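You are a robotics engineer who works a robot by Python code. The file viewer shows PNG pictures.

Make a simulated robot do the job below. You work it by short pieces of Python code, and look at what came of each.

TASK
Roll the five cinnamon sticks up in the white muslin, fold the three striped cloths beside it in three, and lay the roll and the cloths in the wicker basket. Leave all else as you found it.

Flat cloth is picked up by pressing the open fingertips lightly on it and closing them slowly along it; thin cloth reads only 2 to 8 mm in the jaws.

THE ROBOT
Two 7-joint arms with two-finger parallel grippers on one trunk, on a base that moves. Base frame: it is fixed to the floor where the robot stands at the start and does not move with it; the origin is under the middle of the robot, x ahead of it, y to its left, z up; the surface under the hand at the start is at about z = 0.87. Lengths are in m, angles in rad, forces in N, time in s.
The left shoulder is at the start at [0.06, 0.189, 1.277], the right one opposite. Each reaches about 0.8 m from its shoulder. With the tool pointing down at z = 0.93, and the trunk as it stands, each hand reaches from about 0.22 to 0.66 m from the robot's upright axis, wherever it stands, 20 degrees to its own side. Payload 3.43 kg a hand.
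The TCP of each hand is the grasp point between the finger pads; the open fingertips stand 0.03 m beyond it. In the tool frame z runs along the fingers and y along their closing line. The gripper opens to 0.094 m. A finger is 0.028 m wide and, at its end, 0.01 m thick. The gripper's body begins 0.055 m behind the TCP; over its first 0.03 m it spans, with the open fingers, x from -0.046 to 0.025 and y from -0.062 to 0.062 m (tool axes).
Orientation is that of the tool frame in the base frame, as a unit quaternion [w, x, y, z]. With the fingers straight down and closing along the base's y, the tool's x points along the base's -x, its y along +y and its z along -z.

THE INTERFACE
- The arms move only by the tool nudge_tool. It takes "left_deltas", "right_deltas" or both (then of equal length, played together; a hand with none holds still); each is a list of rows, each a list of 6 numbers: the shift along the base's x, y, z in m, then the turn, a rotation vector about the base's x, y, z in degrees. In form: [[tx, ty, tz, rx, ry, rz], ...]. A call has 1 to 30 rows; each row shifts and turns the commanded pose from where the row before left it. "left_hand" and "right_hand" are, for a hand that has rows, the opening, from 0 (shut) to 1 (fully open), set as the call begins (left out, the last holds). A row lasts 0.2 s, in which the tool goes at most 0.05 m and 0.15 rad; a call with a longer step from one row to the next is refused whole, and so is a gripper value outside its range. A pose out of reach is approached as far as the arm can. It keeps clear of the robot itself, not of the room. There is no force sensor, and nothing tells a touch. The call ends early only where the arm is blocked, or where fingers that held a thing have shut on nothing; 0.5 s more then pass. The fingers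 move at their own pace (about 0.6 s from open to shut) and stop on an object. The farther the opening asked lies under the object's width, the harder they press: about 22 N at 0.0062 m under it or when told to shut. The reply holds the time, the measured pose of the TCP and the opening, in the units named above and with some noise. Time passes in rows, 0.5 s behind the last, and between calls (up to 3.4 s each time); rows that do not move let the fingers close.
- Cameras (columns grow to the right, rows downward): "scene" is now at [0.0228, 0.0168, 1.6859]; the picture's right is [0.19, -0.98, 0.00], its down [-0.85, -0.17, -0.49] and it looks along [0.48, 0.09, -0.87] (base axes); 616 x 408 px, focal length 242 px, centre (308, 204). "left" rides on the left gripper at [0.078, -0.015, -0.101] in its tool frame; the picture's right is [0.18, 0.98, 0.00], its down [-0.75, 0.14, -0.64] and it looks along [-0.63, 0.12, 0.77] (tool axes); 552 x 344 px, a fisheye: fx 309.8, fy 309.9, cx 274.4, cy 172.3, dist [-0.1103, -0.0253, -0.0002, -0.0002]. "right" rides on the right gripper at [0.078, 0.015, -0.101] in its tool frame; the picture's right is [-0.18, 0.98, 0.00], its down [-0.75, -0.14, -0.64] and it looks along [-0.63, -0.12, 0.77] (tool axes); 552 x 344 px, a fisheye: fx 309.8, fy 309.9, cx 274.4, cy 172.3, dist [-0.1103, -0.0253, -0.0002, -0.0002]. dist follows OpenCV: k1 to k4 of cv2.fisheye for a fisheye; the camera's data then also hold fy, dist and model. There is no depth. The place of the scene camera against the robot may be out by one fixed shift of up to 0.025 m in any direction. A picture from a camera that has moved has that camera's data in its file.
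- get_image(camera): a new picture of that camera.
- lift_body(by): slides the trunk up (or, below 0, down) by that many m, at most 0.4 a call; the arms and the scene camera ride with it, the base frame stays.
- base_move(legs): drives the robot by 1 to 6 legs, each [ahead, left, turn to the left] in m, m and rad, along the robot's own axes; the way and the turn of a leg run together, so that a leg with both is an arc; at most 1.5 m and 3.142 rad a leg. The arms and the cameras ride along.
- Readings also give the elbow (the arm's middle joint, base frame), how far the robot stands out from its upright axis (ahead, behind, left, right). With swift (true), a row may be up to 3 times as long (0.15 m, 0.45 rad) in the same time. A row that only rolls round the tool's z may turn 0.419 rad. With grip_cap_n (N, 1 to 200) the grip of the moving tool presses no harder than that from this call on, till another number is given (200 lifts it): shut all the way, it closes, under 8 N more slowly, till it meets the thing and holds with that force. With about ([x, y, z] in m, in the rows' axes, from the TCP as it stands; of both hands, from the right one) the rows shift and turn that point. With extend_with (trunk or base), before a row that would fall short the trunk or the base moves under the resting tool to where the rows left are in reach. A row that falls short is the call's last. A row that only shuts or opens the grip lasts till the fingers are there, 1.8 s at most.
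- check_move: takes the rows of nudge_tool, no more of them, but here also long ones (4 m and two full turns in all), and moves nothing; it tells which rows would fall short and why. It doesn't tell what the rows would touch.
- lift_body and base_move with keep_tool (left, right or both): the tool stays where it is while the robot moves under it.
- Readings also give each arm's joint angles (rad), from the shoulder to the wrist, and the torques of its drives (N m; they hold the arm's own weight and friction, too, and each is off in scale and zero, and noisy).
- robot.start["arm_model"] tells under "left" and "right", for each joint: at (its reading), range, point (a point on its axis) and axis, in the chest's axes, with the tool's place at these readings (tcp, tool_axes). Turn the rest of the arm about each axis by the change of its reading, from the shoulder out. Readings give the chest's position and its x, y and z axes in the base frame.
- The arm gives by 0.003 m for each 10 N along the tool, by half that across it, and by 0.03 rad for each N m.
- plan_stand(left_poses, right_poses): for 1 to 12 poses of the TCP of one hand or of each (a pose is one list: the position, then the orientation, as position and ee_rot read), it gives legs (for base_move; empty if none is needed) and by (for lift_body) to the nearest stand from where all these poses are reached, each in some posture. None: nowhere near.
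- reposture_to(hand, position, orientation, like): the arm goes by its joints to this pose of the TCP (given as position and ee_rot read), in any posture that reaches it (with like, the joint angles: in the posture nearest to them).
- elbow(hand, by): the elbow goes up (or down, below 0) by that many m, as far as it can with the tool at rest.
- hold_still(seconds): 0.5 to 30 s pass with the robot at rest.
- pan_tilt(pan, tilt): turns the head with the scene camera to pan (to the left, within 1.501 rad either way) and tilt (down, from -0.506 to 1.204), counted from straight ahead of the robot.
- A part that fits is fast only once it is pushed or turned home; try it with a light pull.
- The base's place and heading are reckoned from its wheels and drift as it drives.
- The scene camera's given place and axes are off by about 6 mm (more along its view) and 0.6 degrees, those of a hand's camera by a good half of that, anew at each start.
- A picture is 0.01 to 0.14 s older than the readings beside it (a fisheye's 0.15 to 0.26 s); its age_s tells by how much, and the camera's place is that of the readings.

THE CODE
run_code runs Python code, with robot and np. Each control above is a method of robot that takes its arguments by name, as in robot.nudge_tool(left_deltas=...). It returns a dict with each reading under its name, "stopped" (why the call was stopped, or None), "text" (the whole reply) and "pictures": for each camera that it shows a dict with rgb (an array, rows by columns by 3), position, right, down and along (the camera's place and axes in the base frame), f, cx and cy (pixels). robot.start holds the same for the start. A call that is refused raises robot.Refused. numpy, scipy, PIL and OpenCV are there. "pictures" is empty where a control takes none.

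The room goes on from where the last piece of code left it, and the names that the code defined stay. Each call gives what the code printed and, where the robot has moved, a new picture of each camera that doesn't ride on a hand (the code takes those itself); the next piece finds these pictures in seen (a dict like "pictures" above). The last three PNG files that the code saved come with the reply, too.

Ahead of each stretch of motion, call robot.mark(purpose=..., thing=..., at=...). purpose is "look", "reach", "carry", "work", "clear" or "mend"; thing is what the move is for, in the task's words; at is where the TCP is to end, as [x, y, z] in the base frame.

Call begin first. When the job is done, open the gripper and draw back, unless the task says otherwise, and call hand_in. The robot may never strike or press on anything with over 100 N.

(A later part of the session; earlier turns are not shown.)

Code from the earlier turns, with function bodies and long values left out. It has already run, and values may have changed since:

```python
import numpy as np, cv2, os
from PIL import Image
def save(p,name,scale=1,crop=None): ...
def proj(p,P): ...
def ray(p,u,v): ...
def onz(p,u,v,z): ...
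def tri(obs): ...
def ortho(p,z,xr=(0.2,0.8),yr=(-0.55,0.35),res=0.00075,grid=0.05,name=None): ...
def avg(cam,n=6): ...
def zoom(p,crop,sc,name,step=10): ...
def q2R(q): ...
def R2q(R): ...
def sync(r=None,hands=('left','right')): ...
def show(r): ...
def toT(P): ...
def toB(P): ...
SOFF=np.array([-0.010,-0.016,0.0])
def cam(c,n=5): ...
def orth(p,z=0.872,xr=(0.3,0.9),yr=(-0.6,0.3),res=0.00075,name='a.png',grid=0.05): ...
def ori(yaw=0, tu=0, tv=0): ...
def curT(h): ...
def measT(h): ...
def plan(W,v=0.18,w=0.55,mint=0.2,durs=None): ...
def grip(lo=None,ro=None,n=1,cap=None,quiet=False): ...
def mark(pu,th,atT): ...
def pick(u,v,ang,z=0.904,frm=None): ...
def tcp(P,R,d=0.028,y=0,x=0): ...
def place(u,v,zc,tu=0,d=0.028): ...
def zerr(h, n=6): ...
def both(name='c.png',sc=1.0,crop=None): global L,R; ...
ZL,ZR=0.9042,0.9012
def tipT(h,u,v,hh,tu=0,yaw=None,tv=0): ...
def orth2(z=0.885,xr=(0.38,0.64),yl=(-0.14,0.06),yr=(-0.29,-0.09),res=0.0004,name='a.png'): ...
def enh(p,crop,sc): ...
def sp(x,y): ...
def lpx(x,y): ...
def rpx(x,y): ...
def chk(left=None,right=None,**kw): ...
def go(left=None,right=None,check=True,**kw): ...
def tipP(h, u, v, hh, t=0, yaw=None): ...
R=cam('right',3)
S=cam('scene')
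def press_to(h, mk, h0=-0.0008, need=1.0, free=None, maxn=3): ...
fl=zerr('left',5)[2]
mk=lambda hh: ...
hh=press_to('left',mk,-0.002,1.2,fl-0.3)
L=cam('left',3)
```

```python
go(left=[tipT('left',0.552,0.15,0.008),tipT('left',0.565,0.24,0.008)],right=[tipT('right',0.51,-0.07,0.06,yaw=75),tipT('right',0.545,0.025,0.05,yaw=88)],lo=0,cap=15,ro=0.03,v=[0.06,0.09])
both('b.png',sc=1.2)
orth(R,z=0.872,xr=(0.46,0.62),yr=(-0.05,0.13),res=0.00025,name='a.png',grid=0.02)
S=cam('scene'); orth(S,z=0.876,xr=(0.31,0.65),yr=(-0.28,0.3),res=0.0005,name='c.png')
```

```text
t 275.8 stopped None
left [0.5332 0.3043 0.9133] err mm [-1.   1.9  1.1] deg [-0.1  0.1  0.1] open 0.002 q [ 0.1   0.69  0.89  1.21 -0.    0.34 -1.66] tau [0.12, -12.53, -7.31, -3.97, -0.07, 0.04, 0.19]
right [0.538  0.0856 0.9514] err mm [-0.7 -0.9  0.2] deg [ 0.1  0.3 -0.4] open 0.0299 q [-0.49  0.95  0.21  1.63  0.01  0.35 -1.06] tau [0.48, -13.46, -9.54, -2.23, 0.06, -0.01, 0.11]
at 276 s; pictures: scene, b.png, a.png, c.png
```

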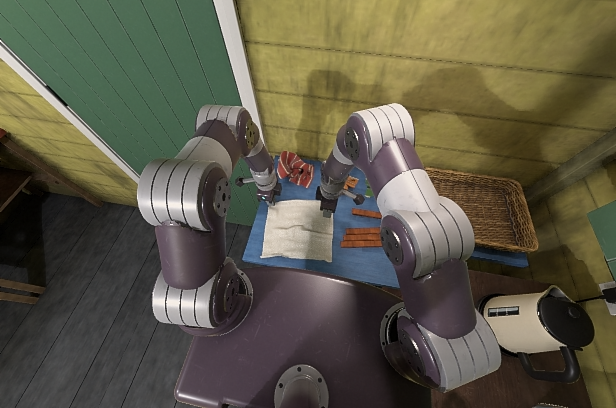

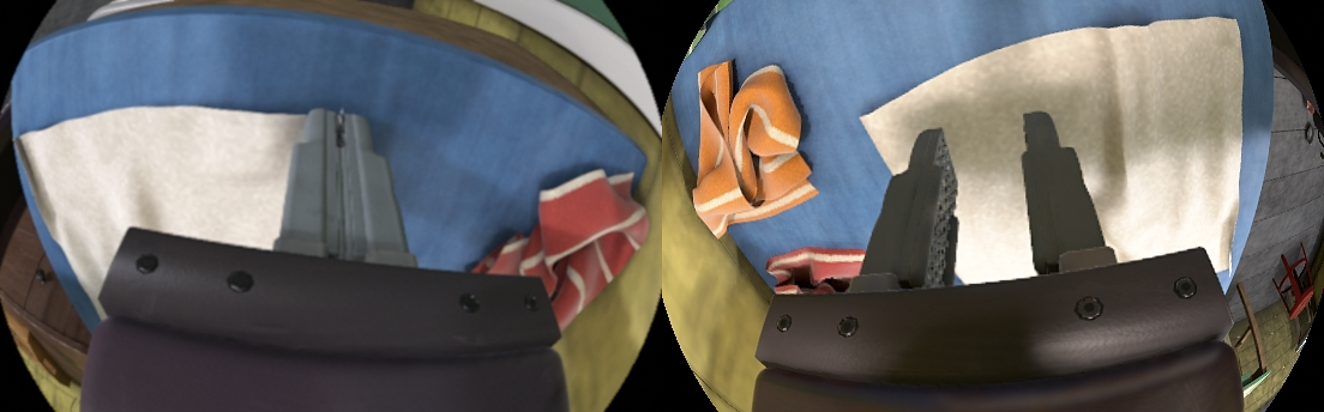

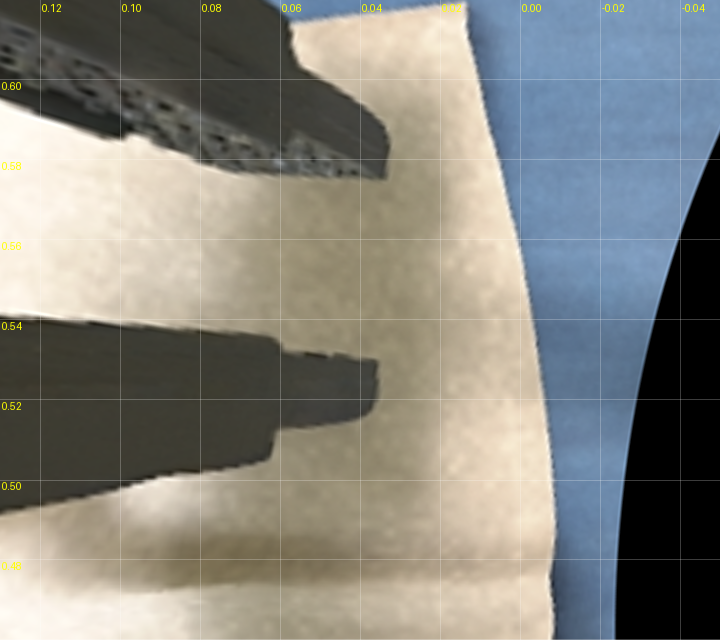

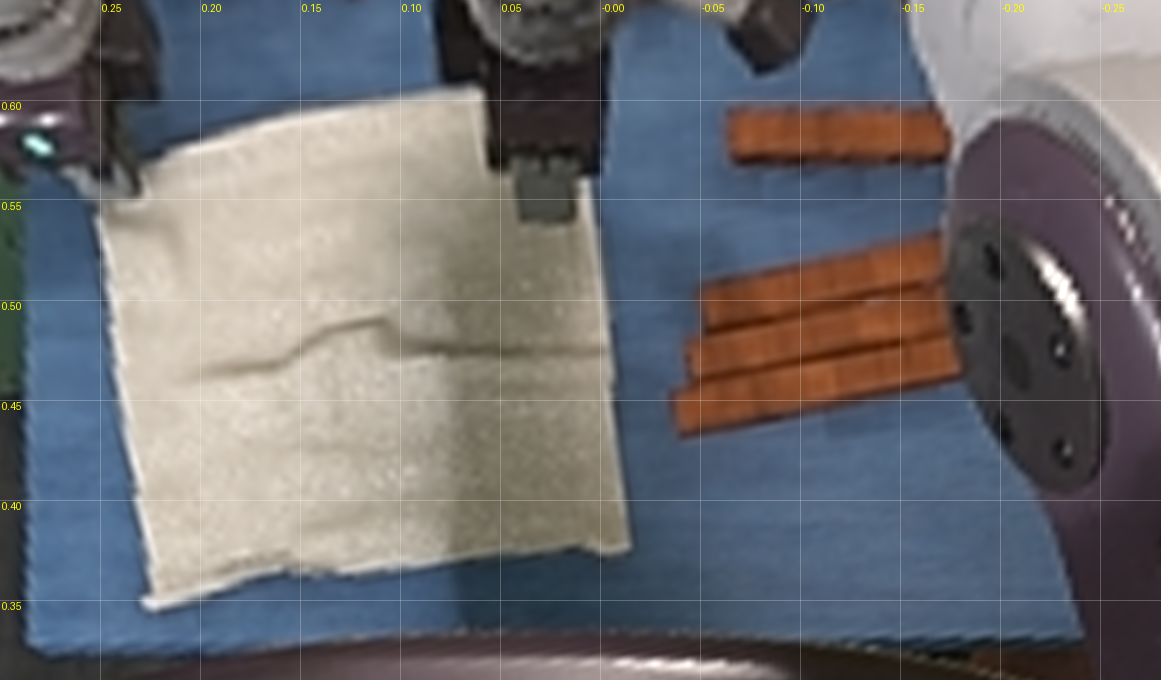

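```python
go(left=[tipT('left',0.593,0.236,0.008)],v=0.05,quiet=True)
go(left=[tipT('left',0.600,0.236,0.010)],lo=0.02,durs=[0.6],quiet=True)
mark('reach','cinnamon sticks',tipT('right',0.585,-0.148,0.003)[0])
go(left=[tipT('left',0.615,0.238,0.02),tipT('left',0.59,0.27,0.08),tipT('left',0.51,0.29,0.125)],right=[tipT('right',0.555,0.0,0.055,yaw=90),tipT('right',0.58,-0.11,0.06),tipT('right',0.585,-0.148,0.045)],ro=0.04,v=[0.08,0.15,0.12])
both('b.png',sc=1.2)
orth(R,z=0.89,xr=(0.42,0.64),yr=(-0.26,0.0),res=0.0003,name='a.png',grid=0.02)
S=cam('scene'); orth(S,z=0.874,xr=(0.31,0.65),yr=(-0.28,0.3),res=0.0005,name='c.png')
```

```text
t 280.7 stopped None
left [0.473  0.3469 1.0306] err mm [-0.9  1.   1.4] deg [-0.1  0.1  0.1] open 0.02 q [ 0.26  0.22  0.91  1.58  0.    0.43 -1.83] tau [0.09, -9.02, -7.78, -4.56, -0.08, 0.11, 0.17]
right [ 0.5974 -0.082   0.9463] err mm [-0.6 -1.2  0.1] deg [-0. -0. -0.] open 0.04 q [-0.06  0.94  0.25  1.64  0.    0.32 -1.52] tau [0.37, -12.8, -9.67, -2.43, -0.02, 0.02, 0.14]
at 281 s; pictures: scene, b.png, a.png, c.png
```

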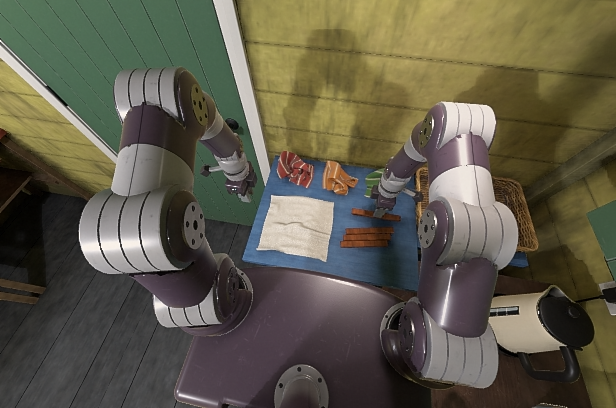

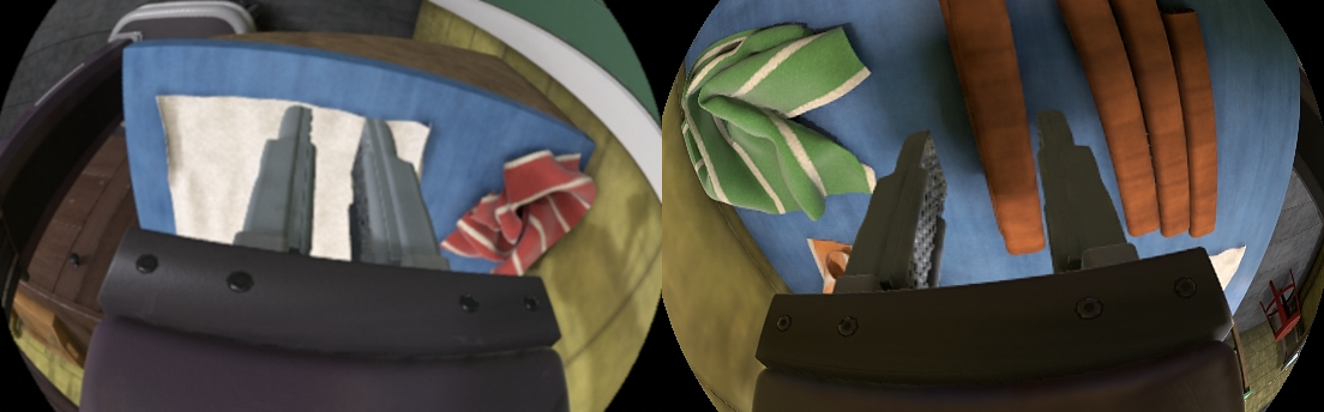

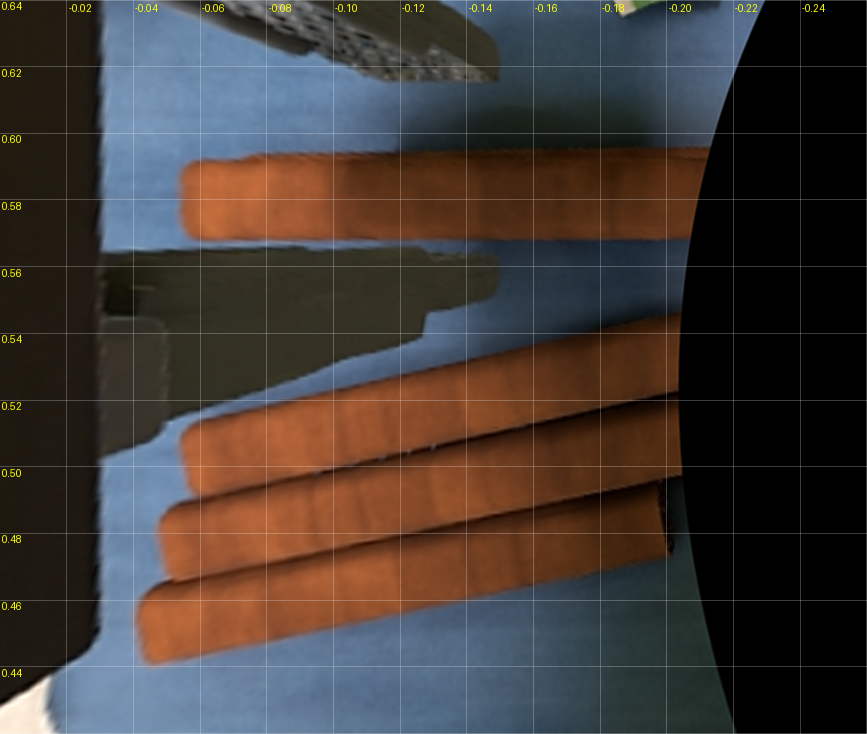

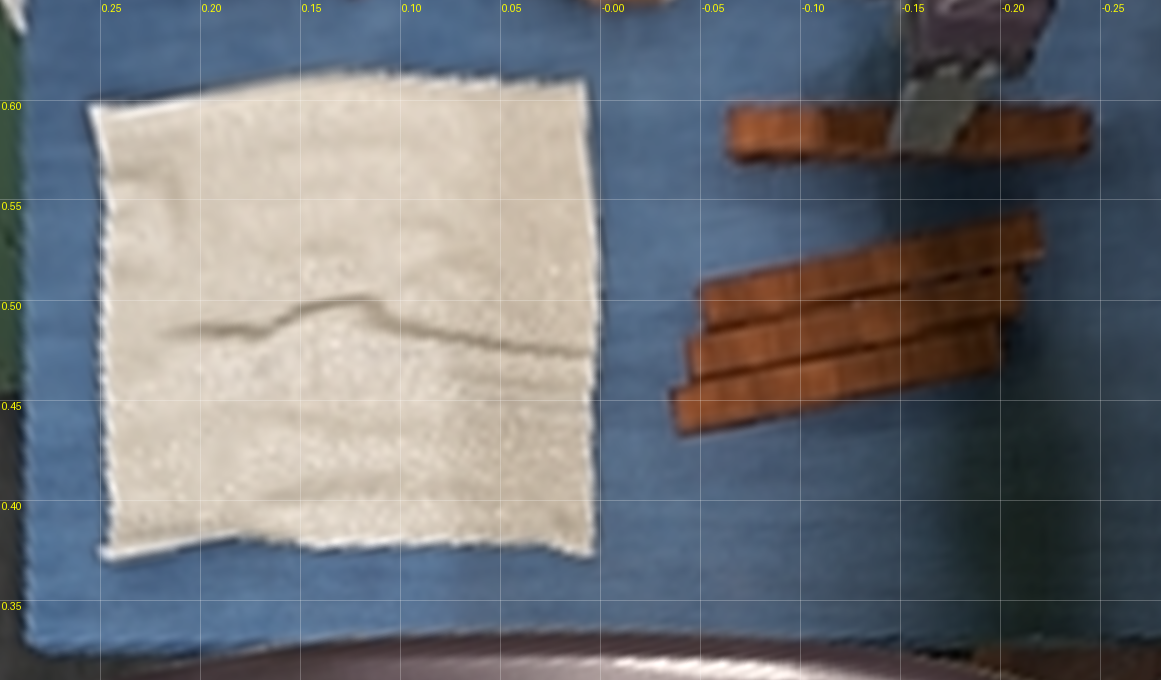

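```python
S=cam('scene',5)
zoom(S,(150,20,500,300),3,'s.png',step=20)
orth(S,z=0.875,xr=(0.32,0.82),yr=(-0.68,0.32),res=0.0008,name='a.png')
both('c.png',1.4)
```

```text
at 281 s; pictures: s.png, a.png, c.png
```

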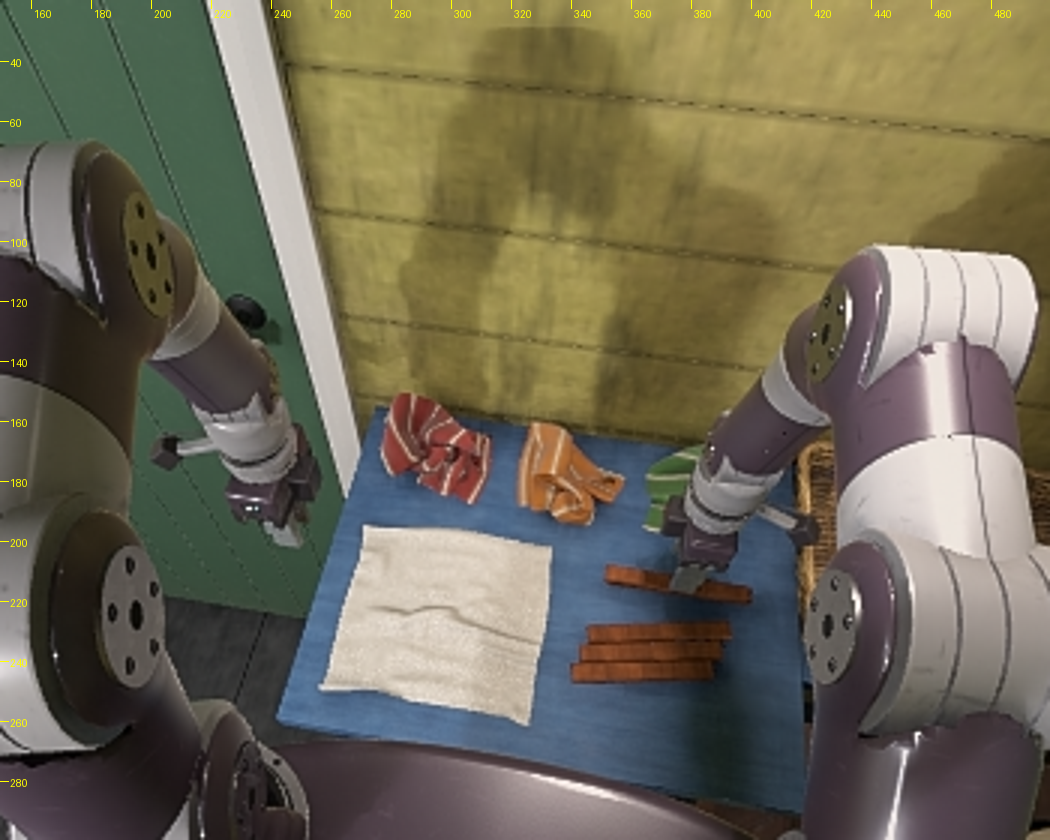

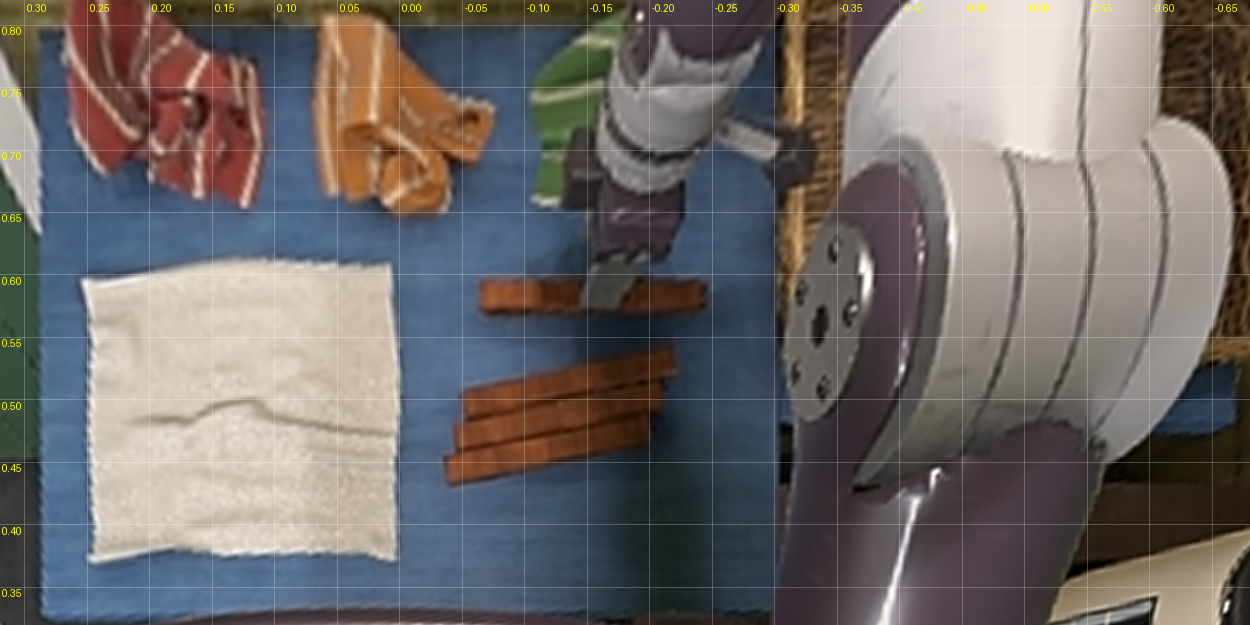

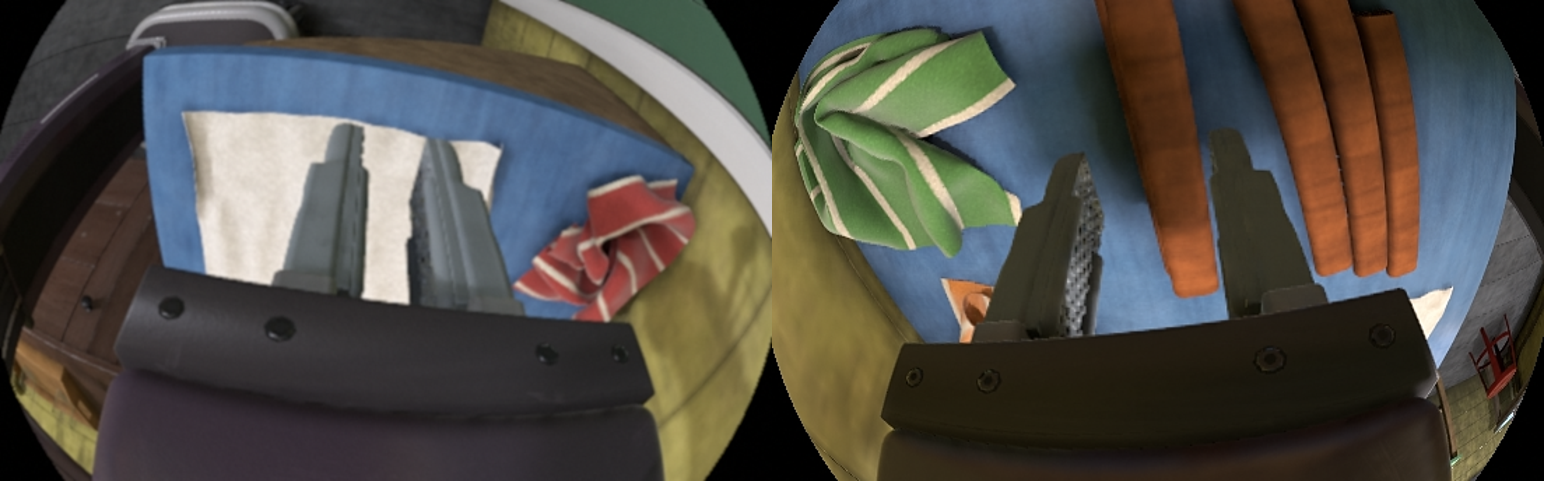

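```python
S=cam('scene',12)
zoom(S,(245,180,345,270),10,'s.png',step=10)
L=cam('left',5);R=cam('right',5)
orth(L,z=0.875,xr=(0.34,0.66),yr=(0.05,0.31),res=0.0004,name='a.png',grid=0.02)
orth(R,z=0.8712+0.008,xr=(0.40,0.66),yr=(-0.27,0.03),res=0.0003,name='b.png',grid=0.02)
```

```text
at 281 s; pictures: s.png, a.png, b.png
```

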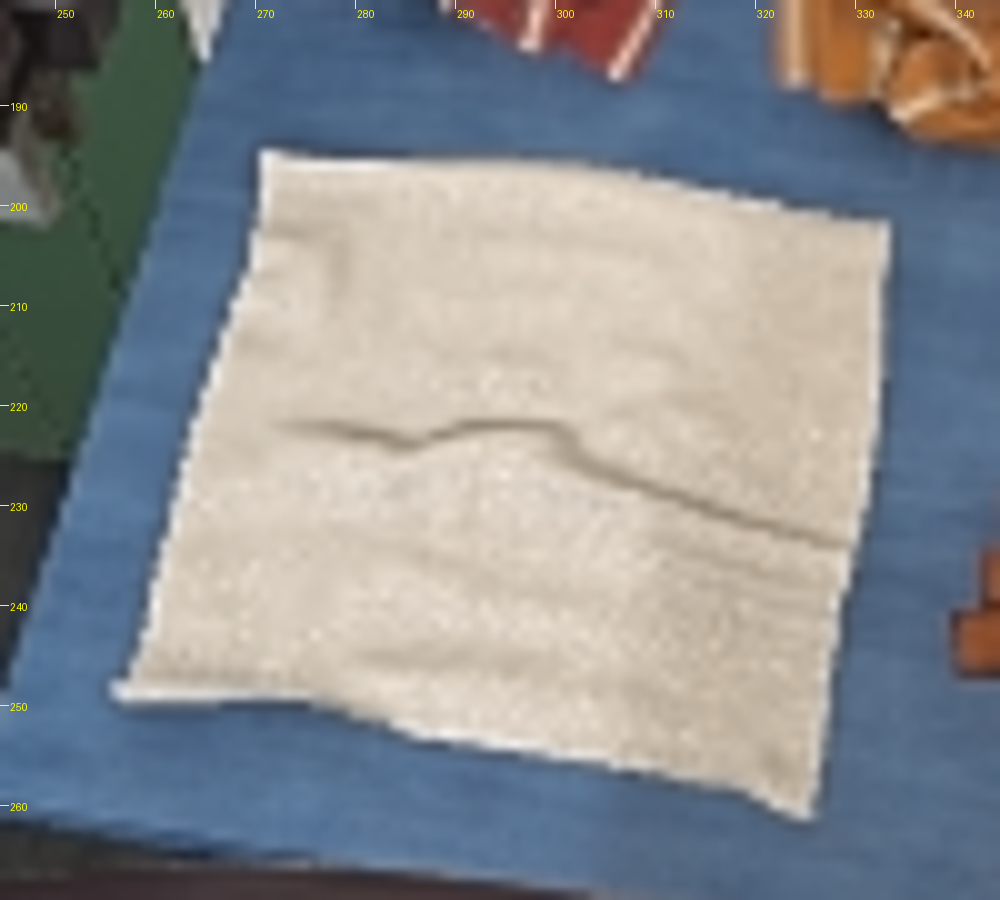

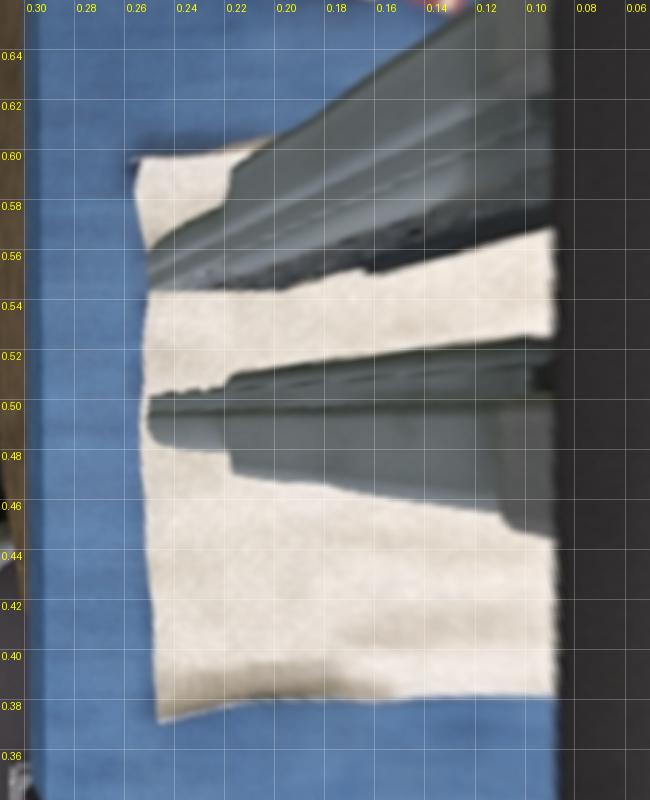

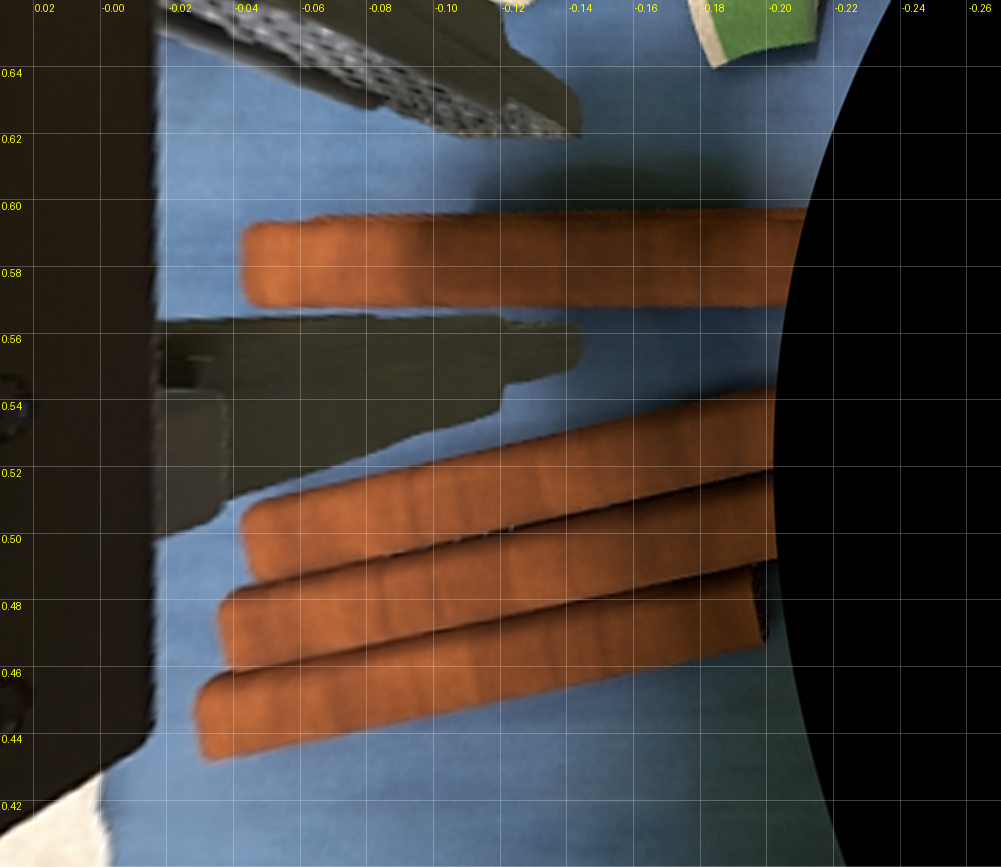

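```python
p0=dict(robot.start['pictures']['scene'])
p0['position']=np.array(p0['position'])+SOFF
for k in ('position','right','down','along'): p0[k]=toT(np.array(p0[k]))
orth(p0,z=0.873,xr=(0.32,0.82),yr=(-0.32,0.32),res=0.0006,name='a.png')
orth(S,z=0.873,xr=(0.32,0.82),yr=(-0.32,0.32),res=0.0006,name='b.png')
zoom(L,(100,60,400,230),4,'c.png',step=20)
```

```text
at 281 s; pictures: a.png, b.png, c.png
```

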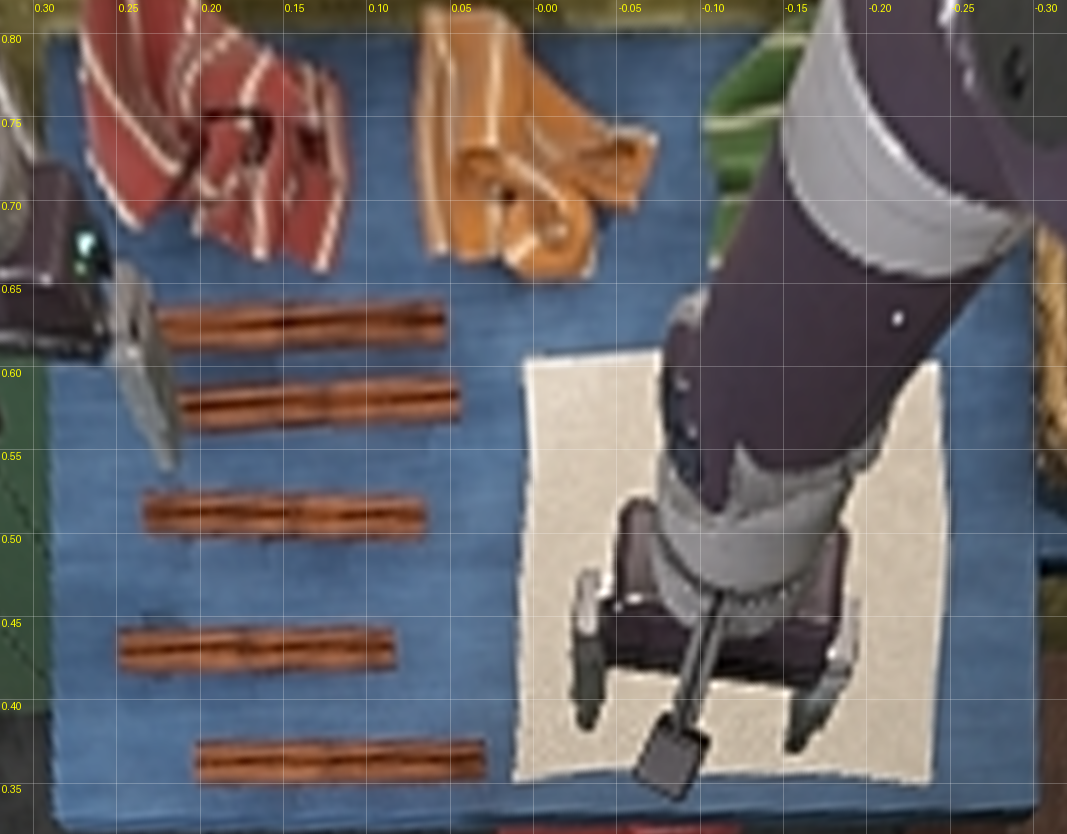

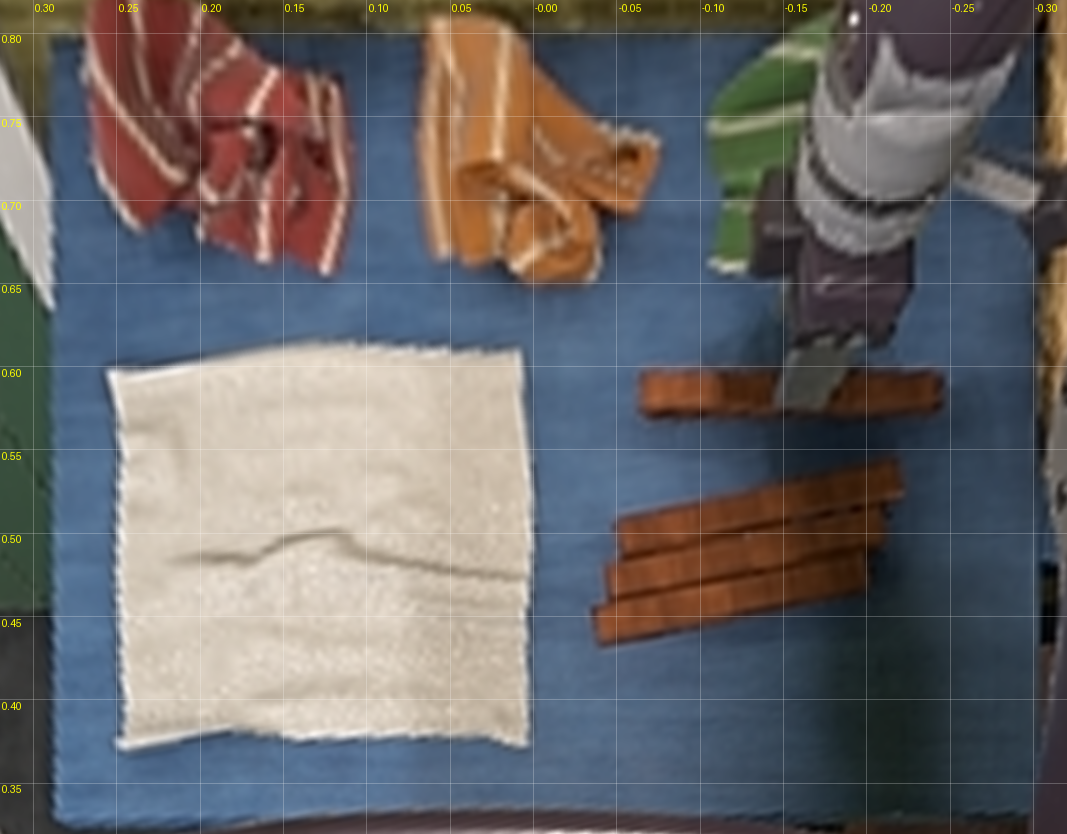

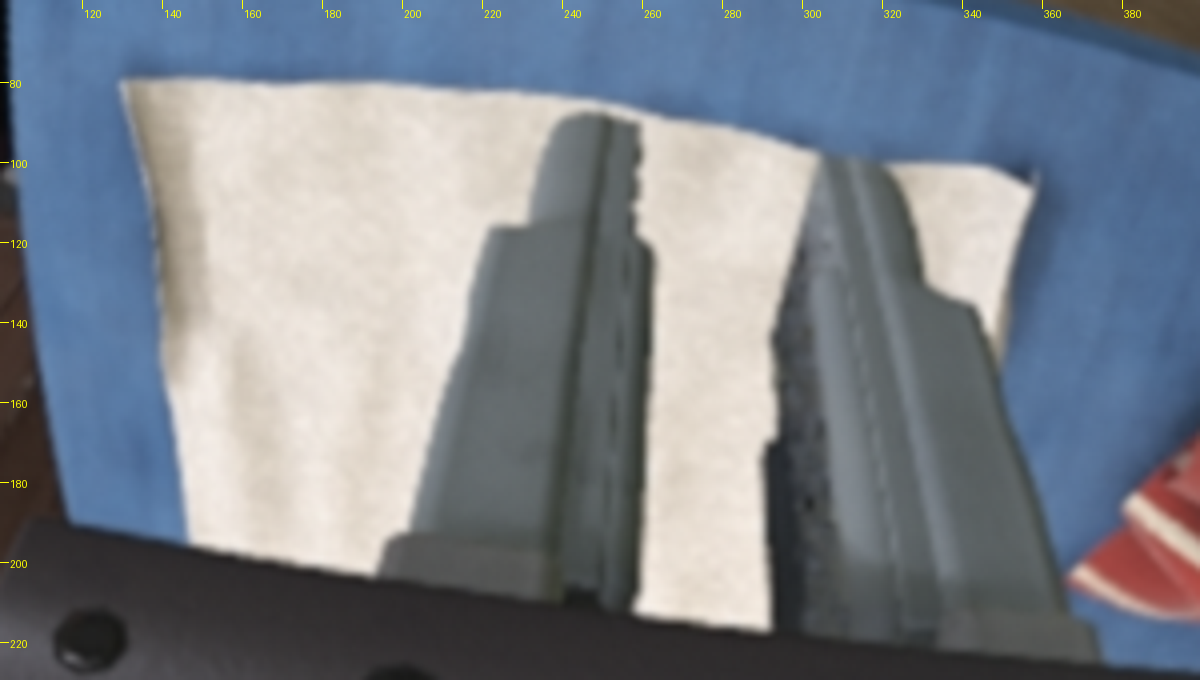

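```python
R=cam('right',10)
p=dict(R); p['rgb']=np.clip((R['rgb']/255.)**0.5*255,0,255).astype(np.uint8)
zoom(p,(380,0,480,60),10,'a.png',step=10)
zoom(p,(260,150,460,230),6,'b.png',step=10)
```

```text
at 281 s; pictures: a.png, b.png
```

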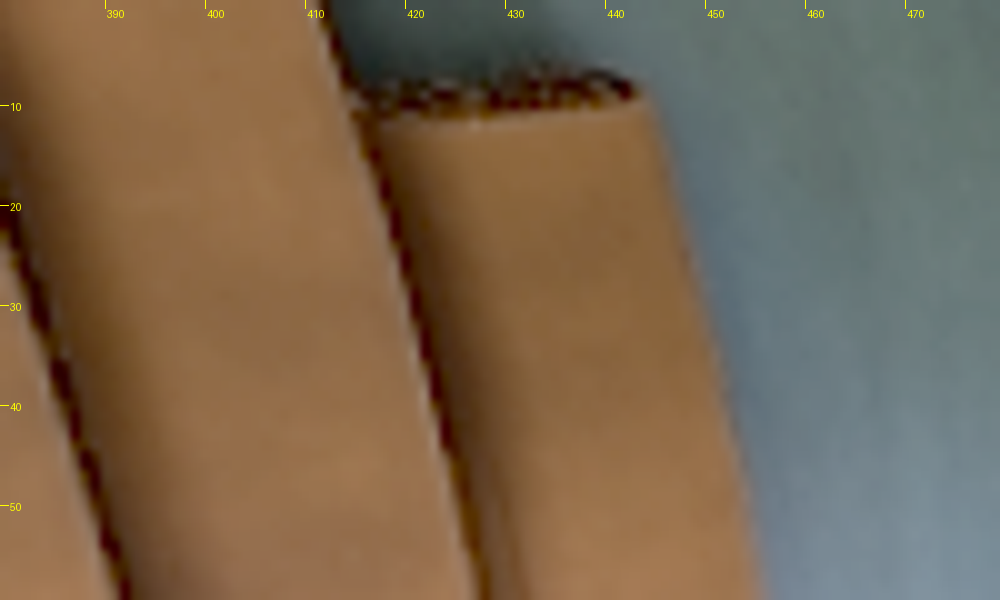

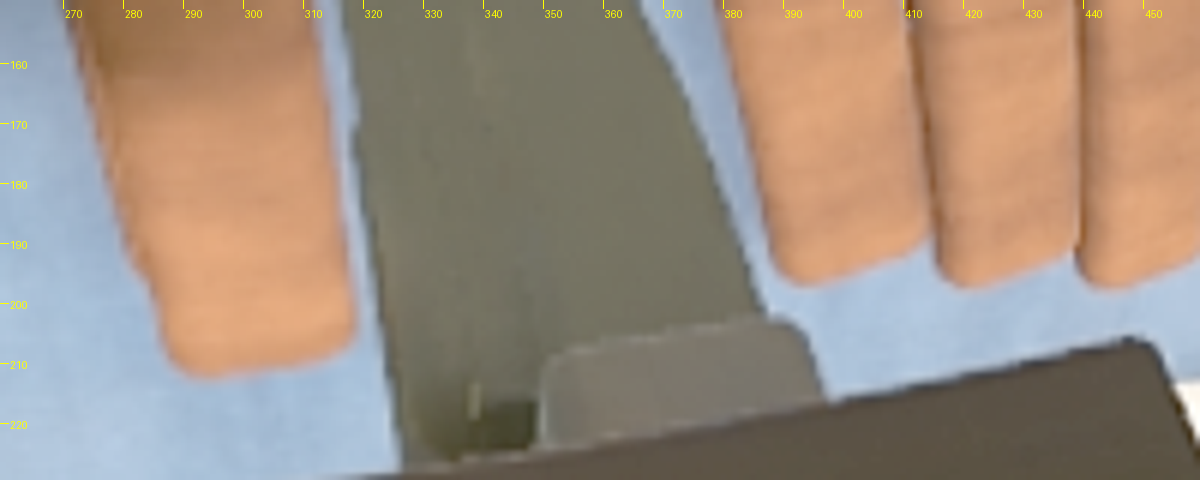

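```python
c3=(0.489,-0.125); y3=90+11.6
mark('reach','cinnamon sticks',(c3[0],c3[1],ZR))
go(right=[tipT('right',c3[0],c3[1],0.035,yaw=y3)],ro=0.088,cap=20,v=0.15)
R=cam('right',4)
orth(R,z=0.8712+0.0064,xr=(0.42,0.62),yr=(-0.24,0.0),res=0.0003,name='b.png',grid=0.02)
save(R,'a.png') if False else Image.fromarray(R['rgb']).resize((1104,688),Image.BICUBIC).save('a.png')
print(zerr('right'))
```

```text
t 282.1 stopped None
left [0.4733 0.3469 1.0305] err mm [-0.6  1.   1.3] deg [-0.2  0.2  0.1] open 0.02 q [ 0.26  0.23  0.91  1.58  0.    0.43 -1.82] tau [-0.07, -9.84, -7.7, -4.51, -0.04, 0.06, 0.16]
right [ 0.4989 -0.0703  0.9364] err mm [-1.1 -1.5  0.2] deg [-0.   0.2 -0.1] open 0.0884 q [-0.15  0.79  0.42  1.92 -0.02  0.01 -1.61] tau [0.25, -9.58, -7.93, -1.44, 0.11, 0.09, 0.12]
[ 0.4 -0.2  1.1]
at 282 s; pictures: scene, b.png, a.png
```

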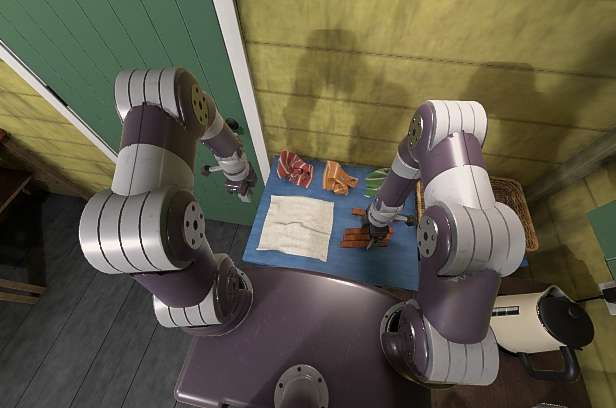

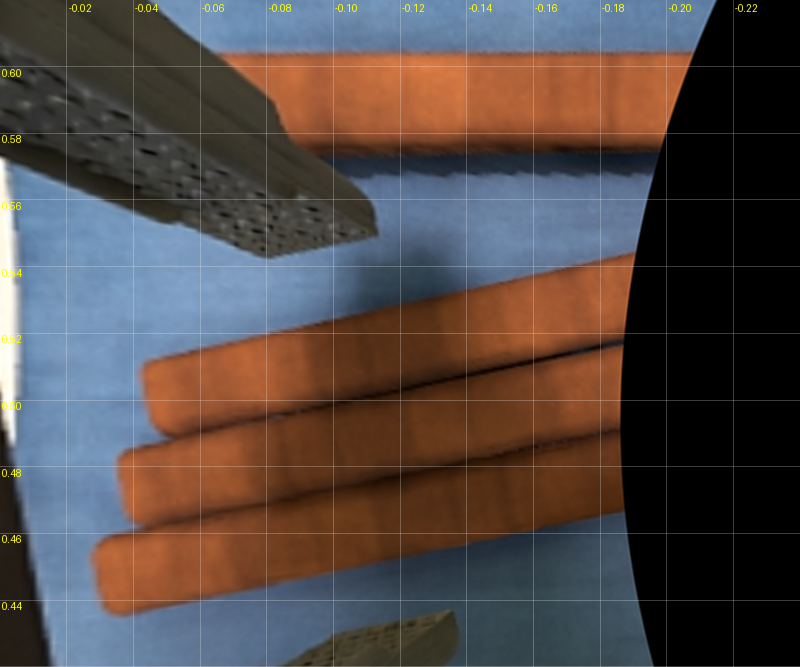

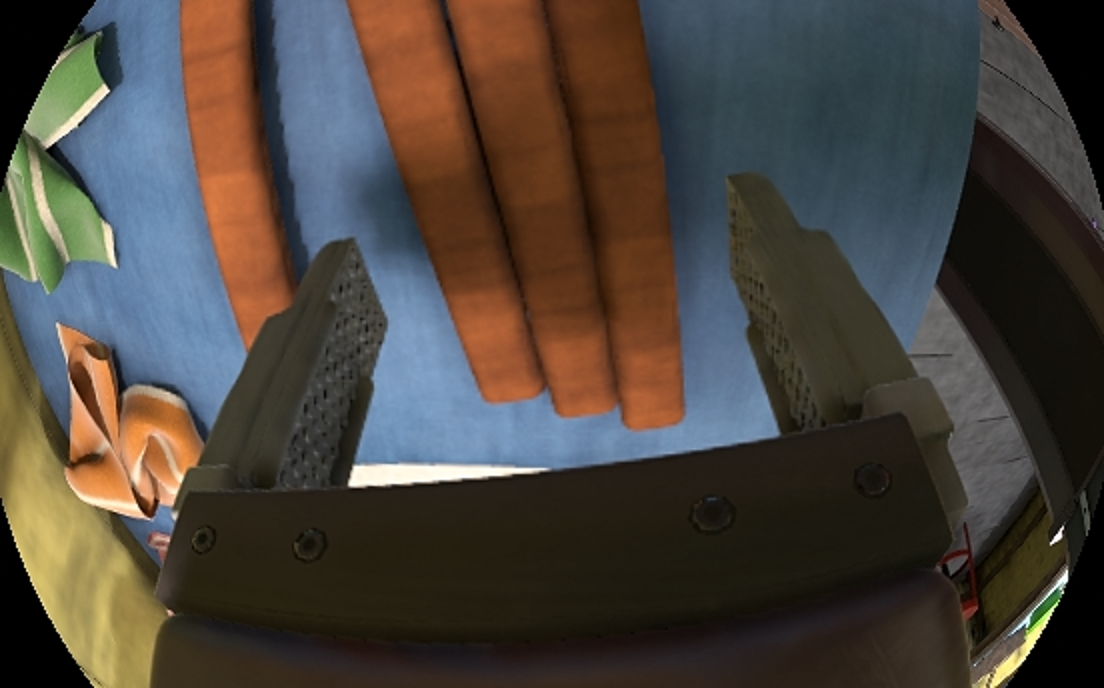

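```python
c3=(0.491,-0.124)
go(right=[tipT('right',c3[0],c3[1],0.0,yaw=y3)],v=0.08,quiet=True)
r=grip(ro=0.064,cap=5,n=3)
R=cam('right',4); Image.fromarray(R['rgb']).resize((1104,688),Image.BICUBIC).save('a.png')
print(zerr('right'))
```

```text
t 285.4 stopped None
left [0.4732 0.347  1.0305] err mm [-0.7  1.1  1.3] deg [-0.1  0.1  0.1] open 0.02 q [ 0.26  0.22  0.91  1.58  0.    0.43 -1.82] tau [0.15, -9.5, -7.69, -4.47, -0.08, 0.1, 0.15]
right [ 0.5007 -0.0683  0.9018] err mm [-1.2 -0.7  0.6] deg [-0.1  0.2 -0.1] open 0.0655 q [-0.16  0.9   0.44  1.83 -0.01 -0.02 -1.62] tau [0.36, -10.9, -7.89, -0.7, -0.01, -0.06, 0.1]
[0.8 0.8 1.5]
at 285 s; pictures: scene, a.png
```

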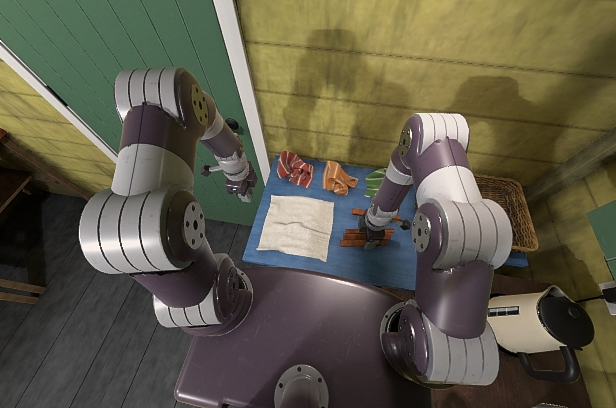

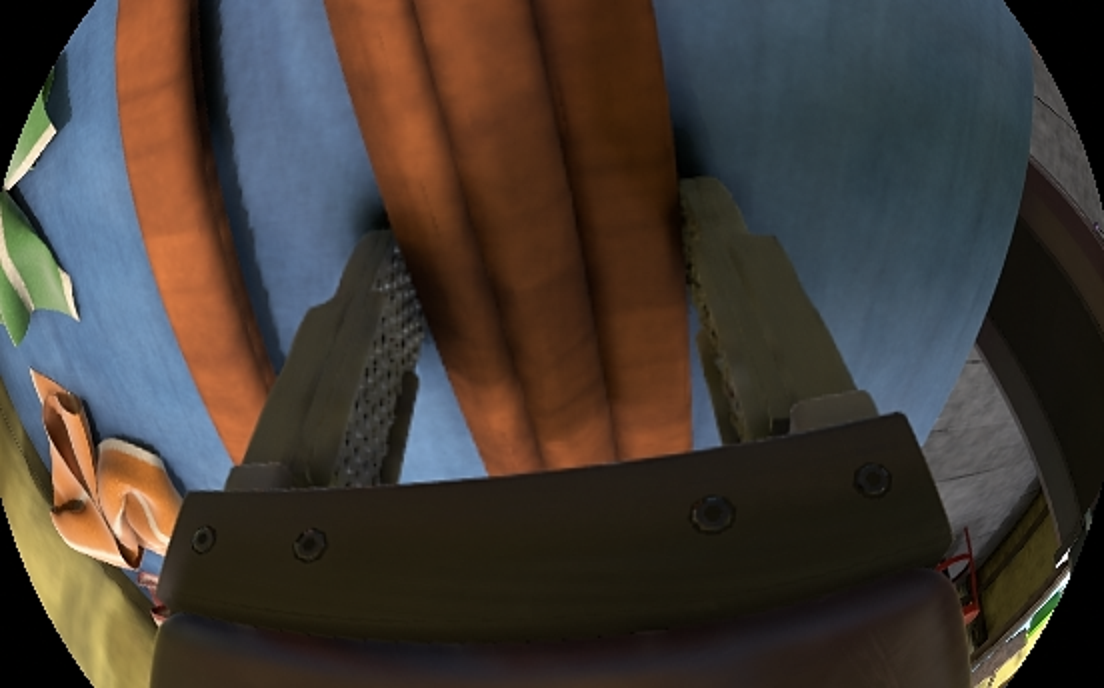

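```python
R=cam('right',8)
p=dict(R); p['rgb']=np.clip((R['rgb']/255.)**0.6*255,0,255).astype(np.uint8)
orth(p,z=0.8712+0.0064,xr=(0.42,0.58),yr=(-0.2,-0.02),res=0.0002,name='b.png',grid=0.02)
S=cam('scene',10); zoom(S,(330,205,410,260),12,'s.png',step=10)
```

```text
at 285 s; pictures: b.png, s.png
```

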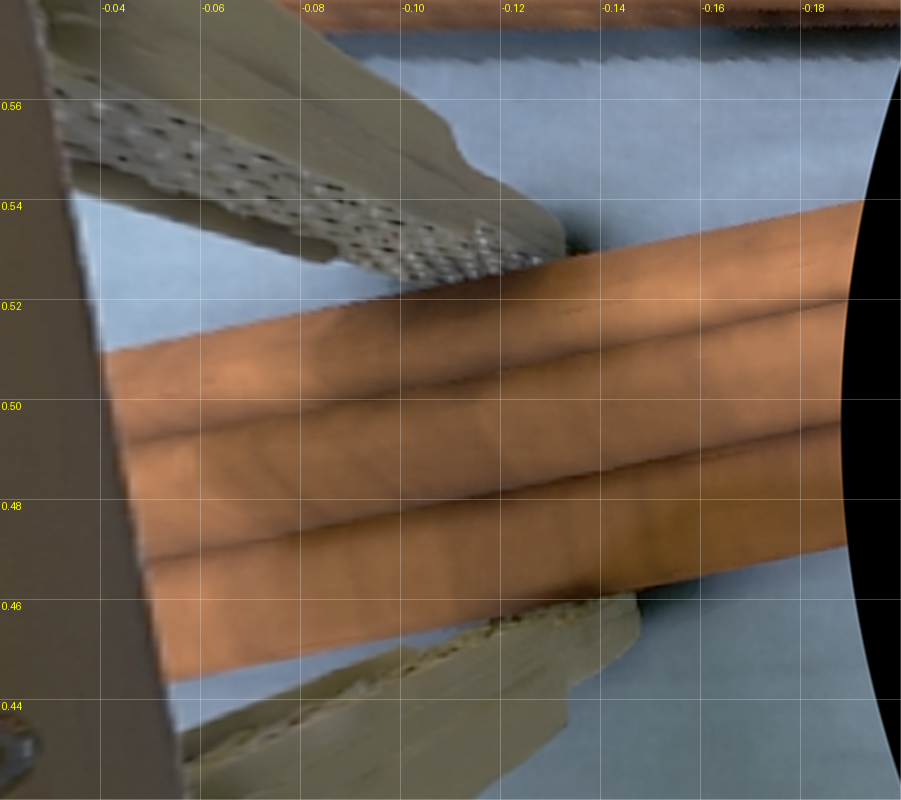

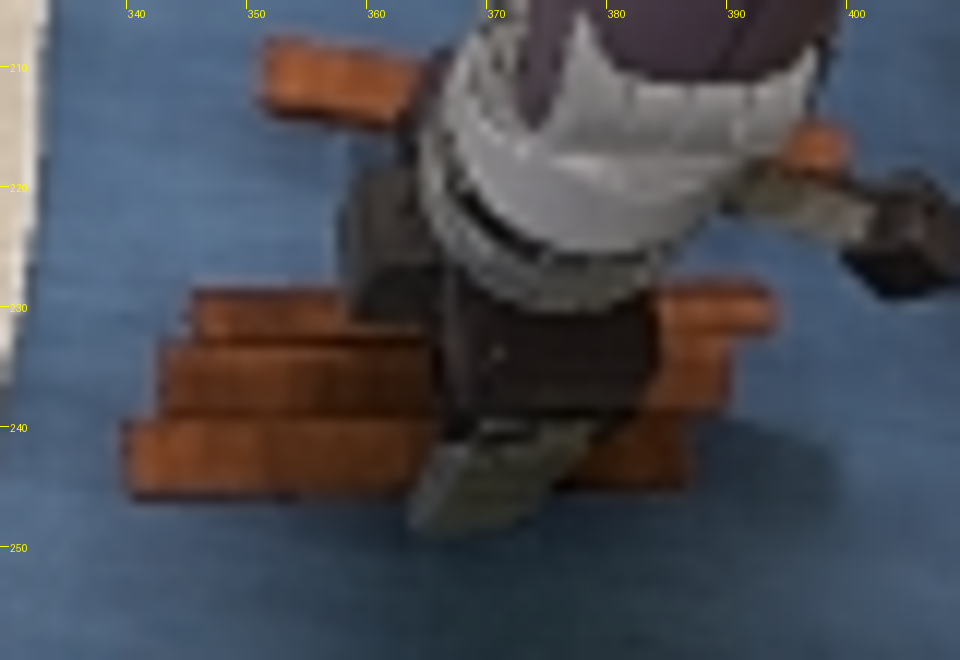

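```python
mark('carry','cinnamon sticks',(0.497,0.125,ZR+0.002))
r=go(right=[tipT('right',c3[0],c3[1],0.009,yaw=y3)],durs=[0.6])
R=cam('right',4); Image.fromarray(R['rgb']).resize((1104,688),Image.BICUBIC).save('a.png')
S=cam('scene',6); zoom(S,(330,205,410,260),12,'s.png',step=10)
```

```text
t 286.5 stopped None
left [0.4732 0.347  1.0305] err mm [-0.7  1.1  1.3] deg [-0.1  0.1  0.1] open 0.02 q [ 0.26  0.22  0.91  1.58  0.    0.43 -1.82] tau [0.0, -9.54, -7.78, -4.59, -0.05, 0.04, 0.15]
right [ 0.5004 -0.0677  0.9103] err mm [-1.5 -0.1  0.1] deg [-0.1  0.2 -0.1] open 0.0655 q [-0.16  0.87  0.44  1.85 -0.01 -0.01 -1.61] tau [0.15, -10.33, -7.89, -0.95, -0.03, 0.09, 0.12]
at 286 s; pictures: scene, a.png, s.png
```

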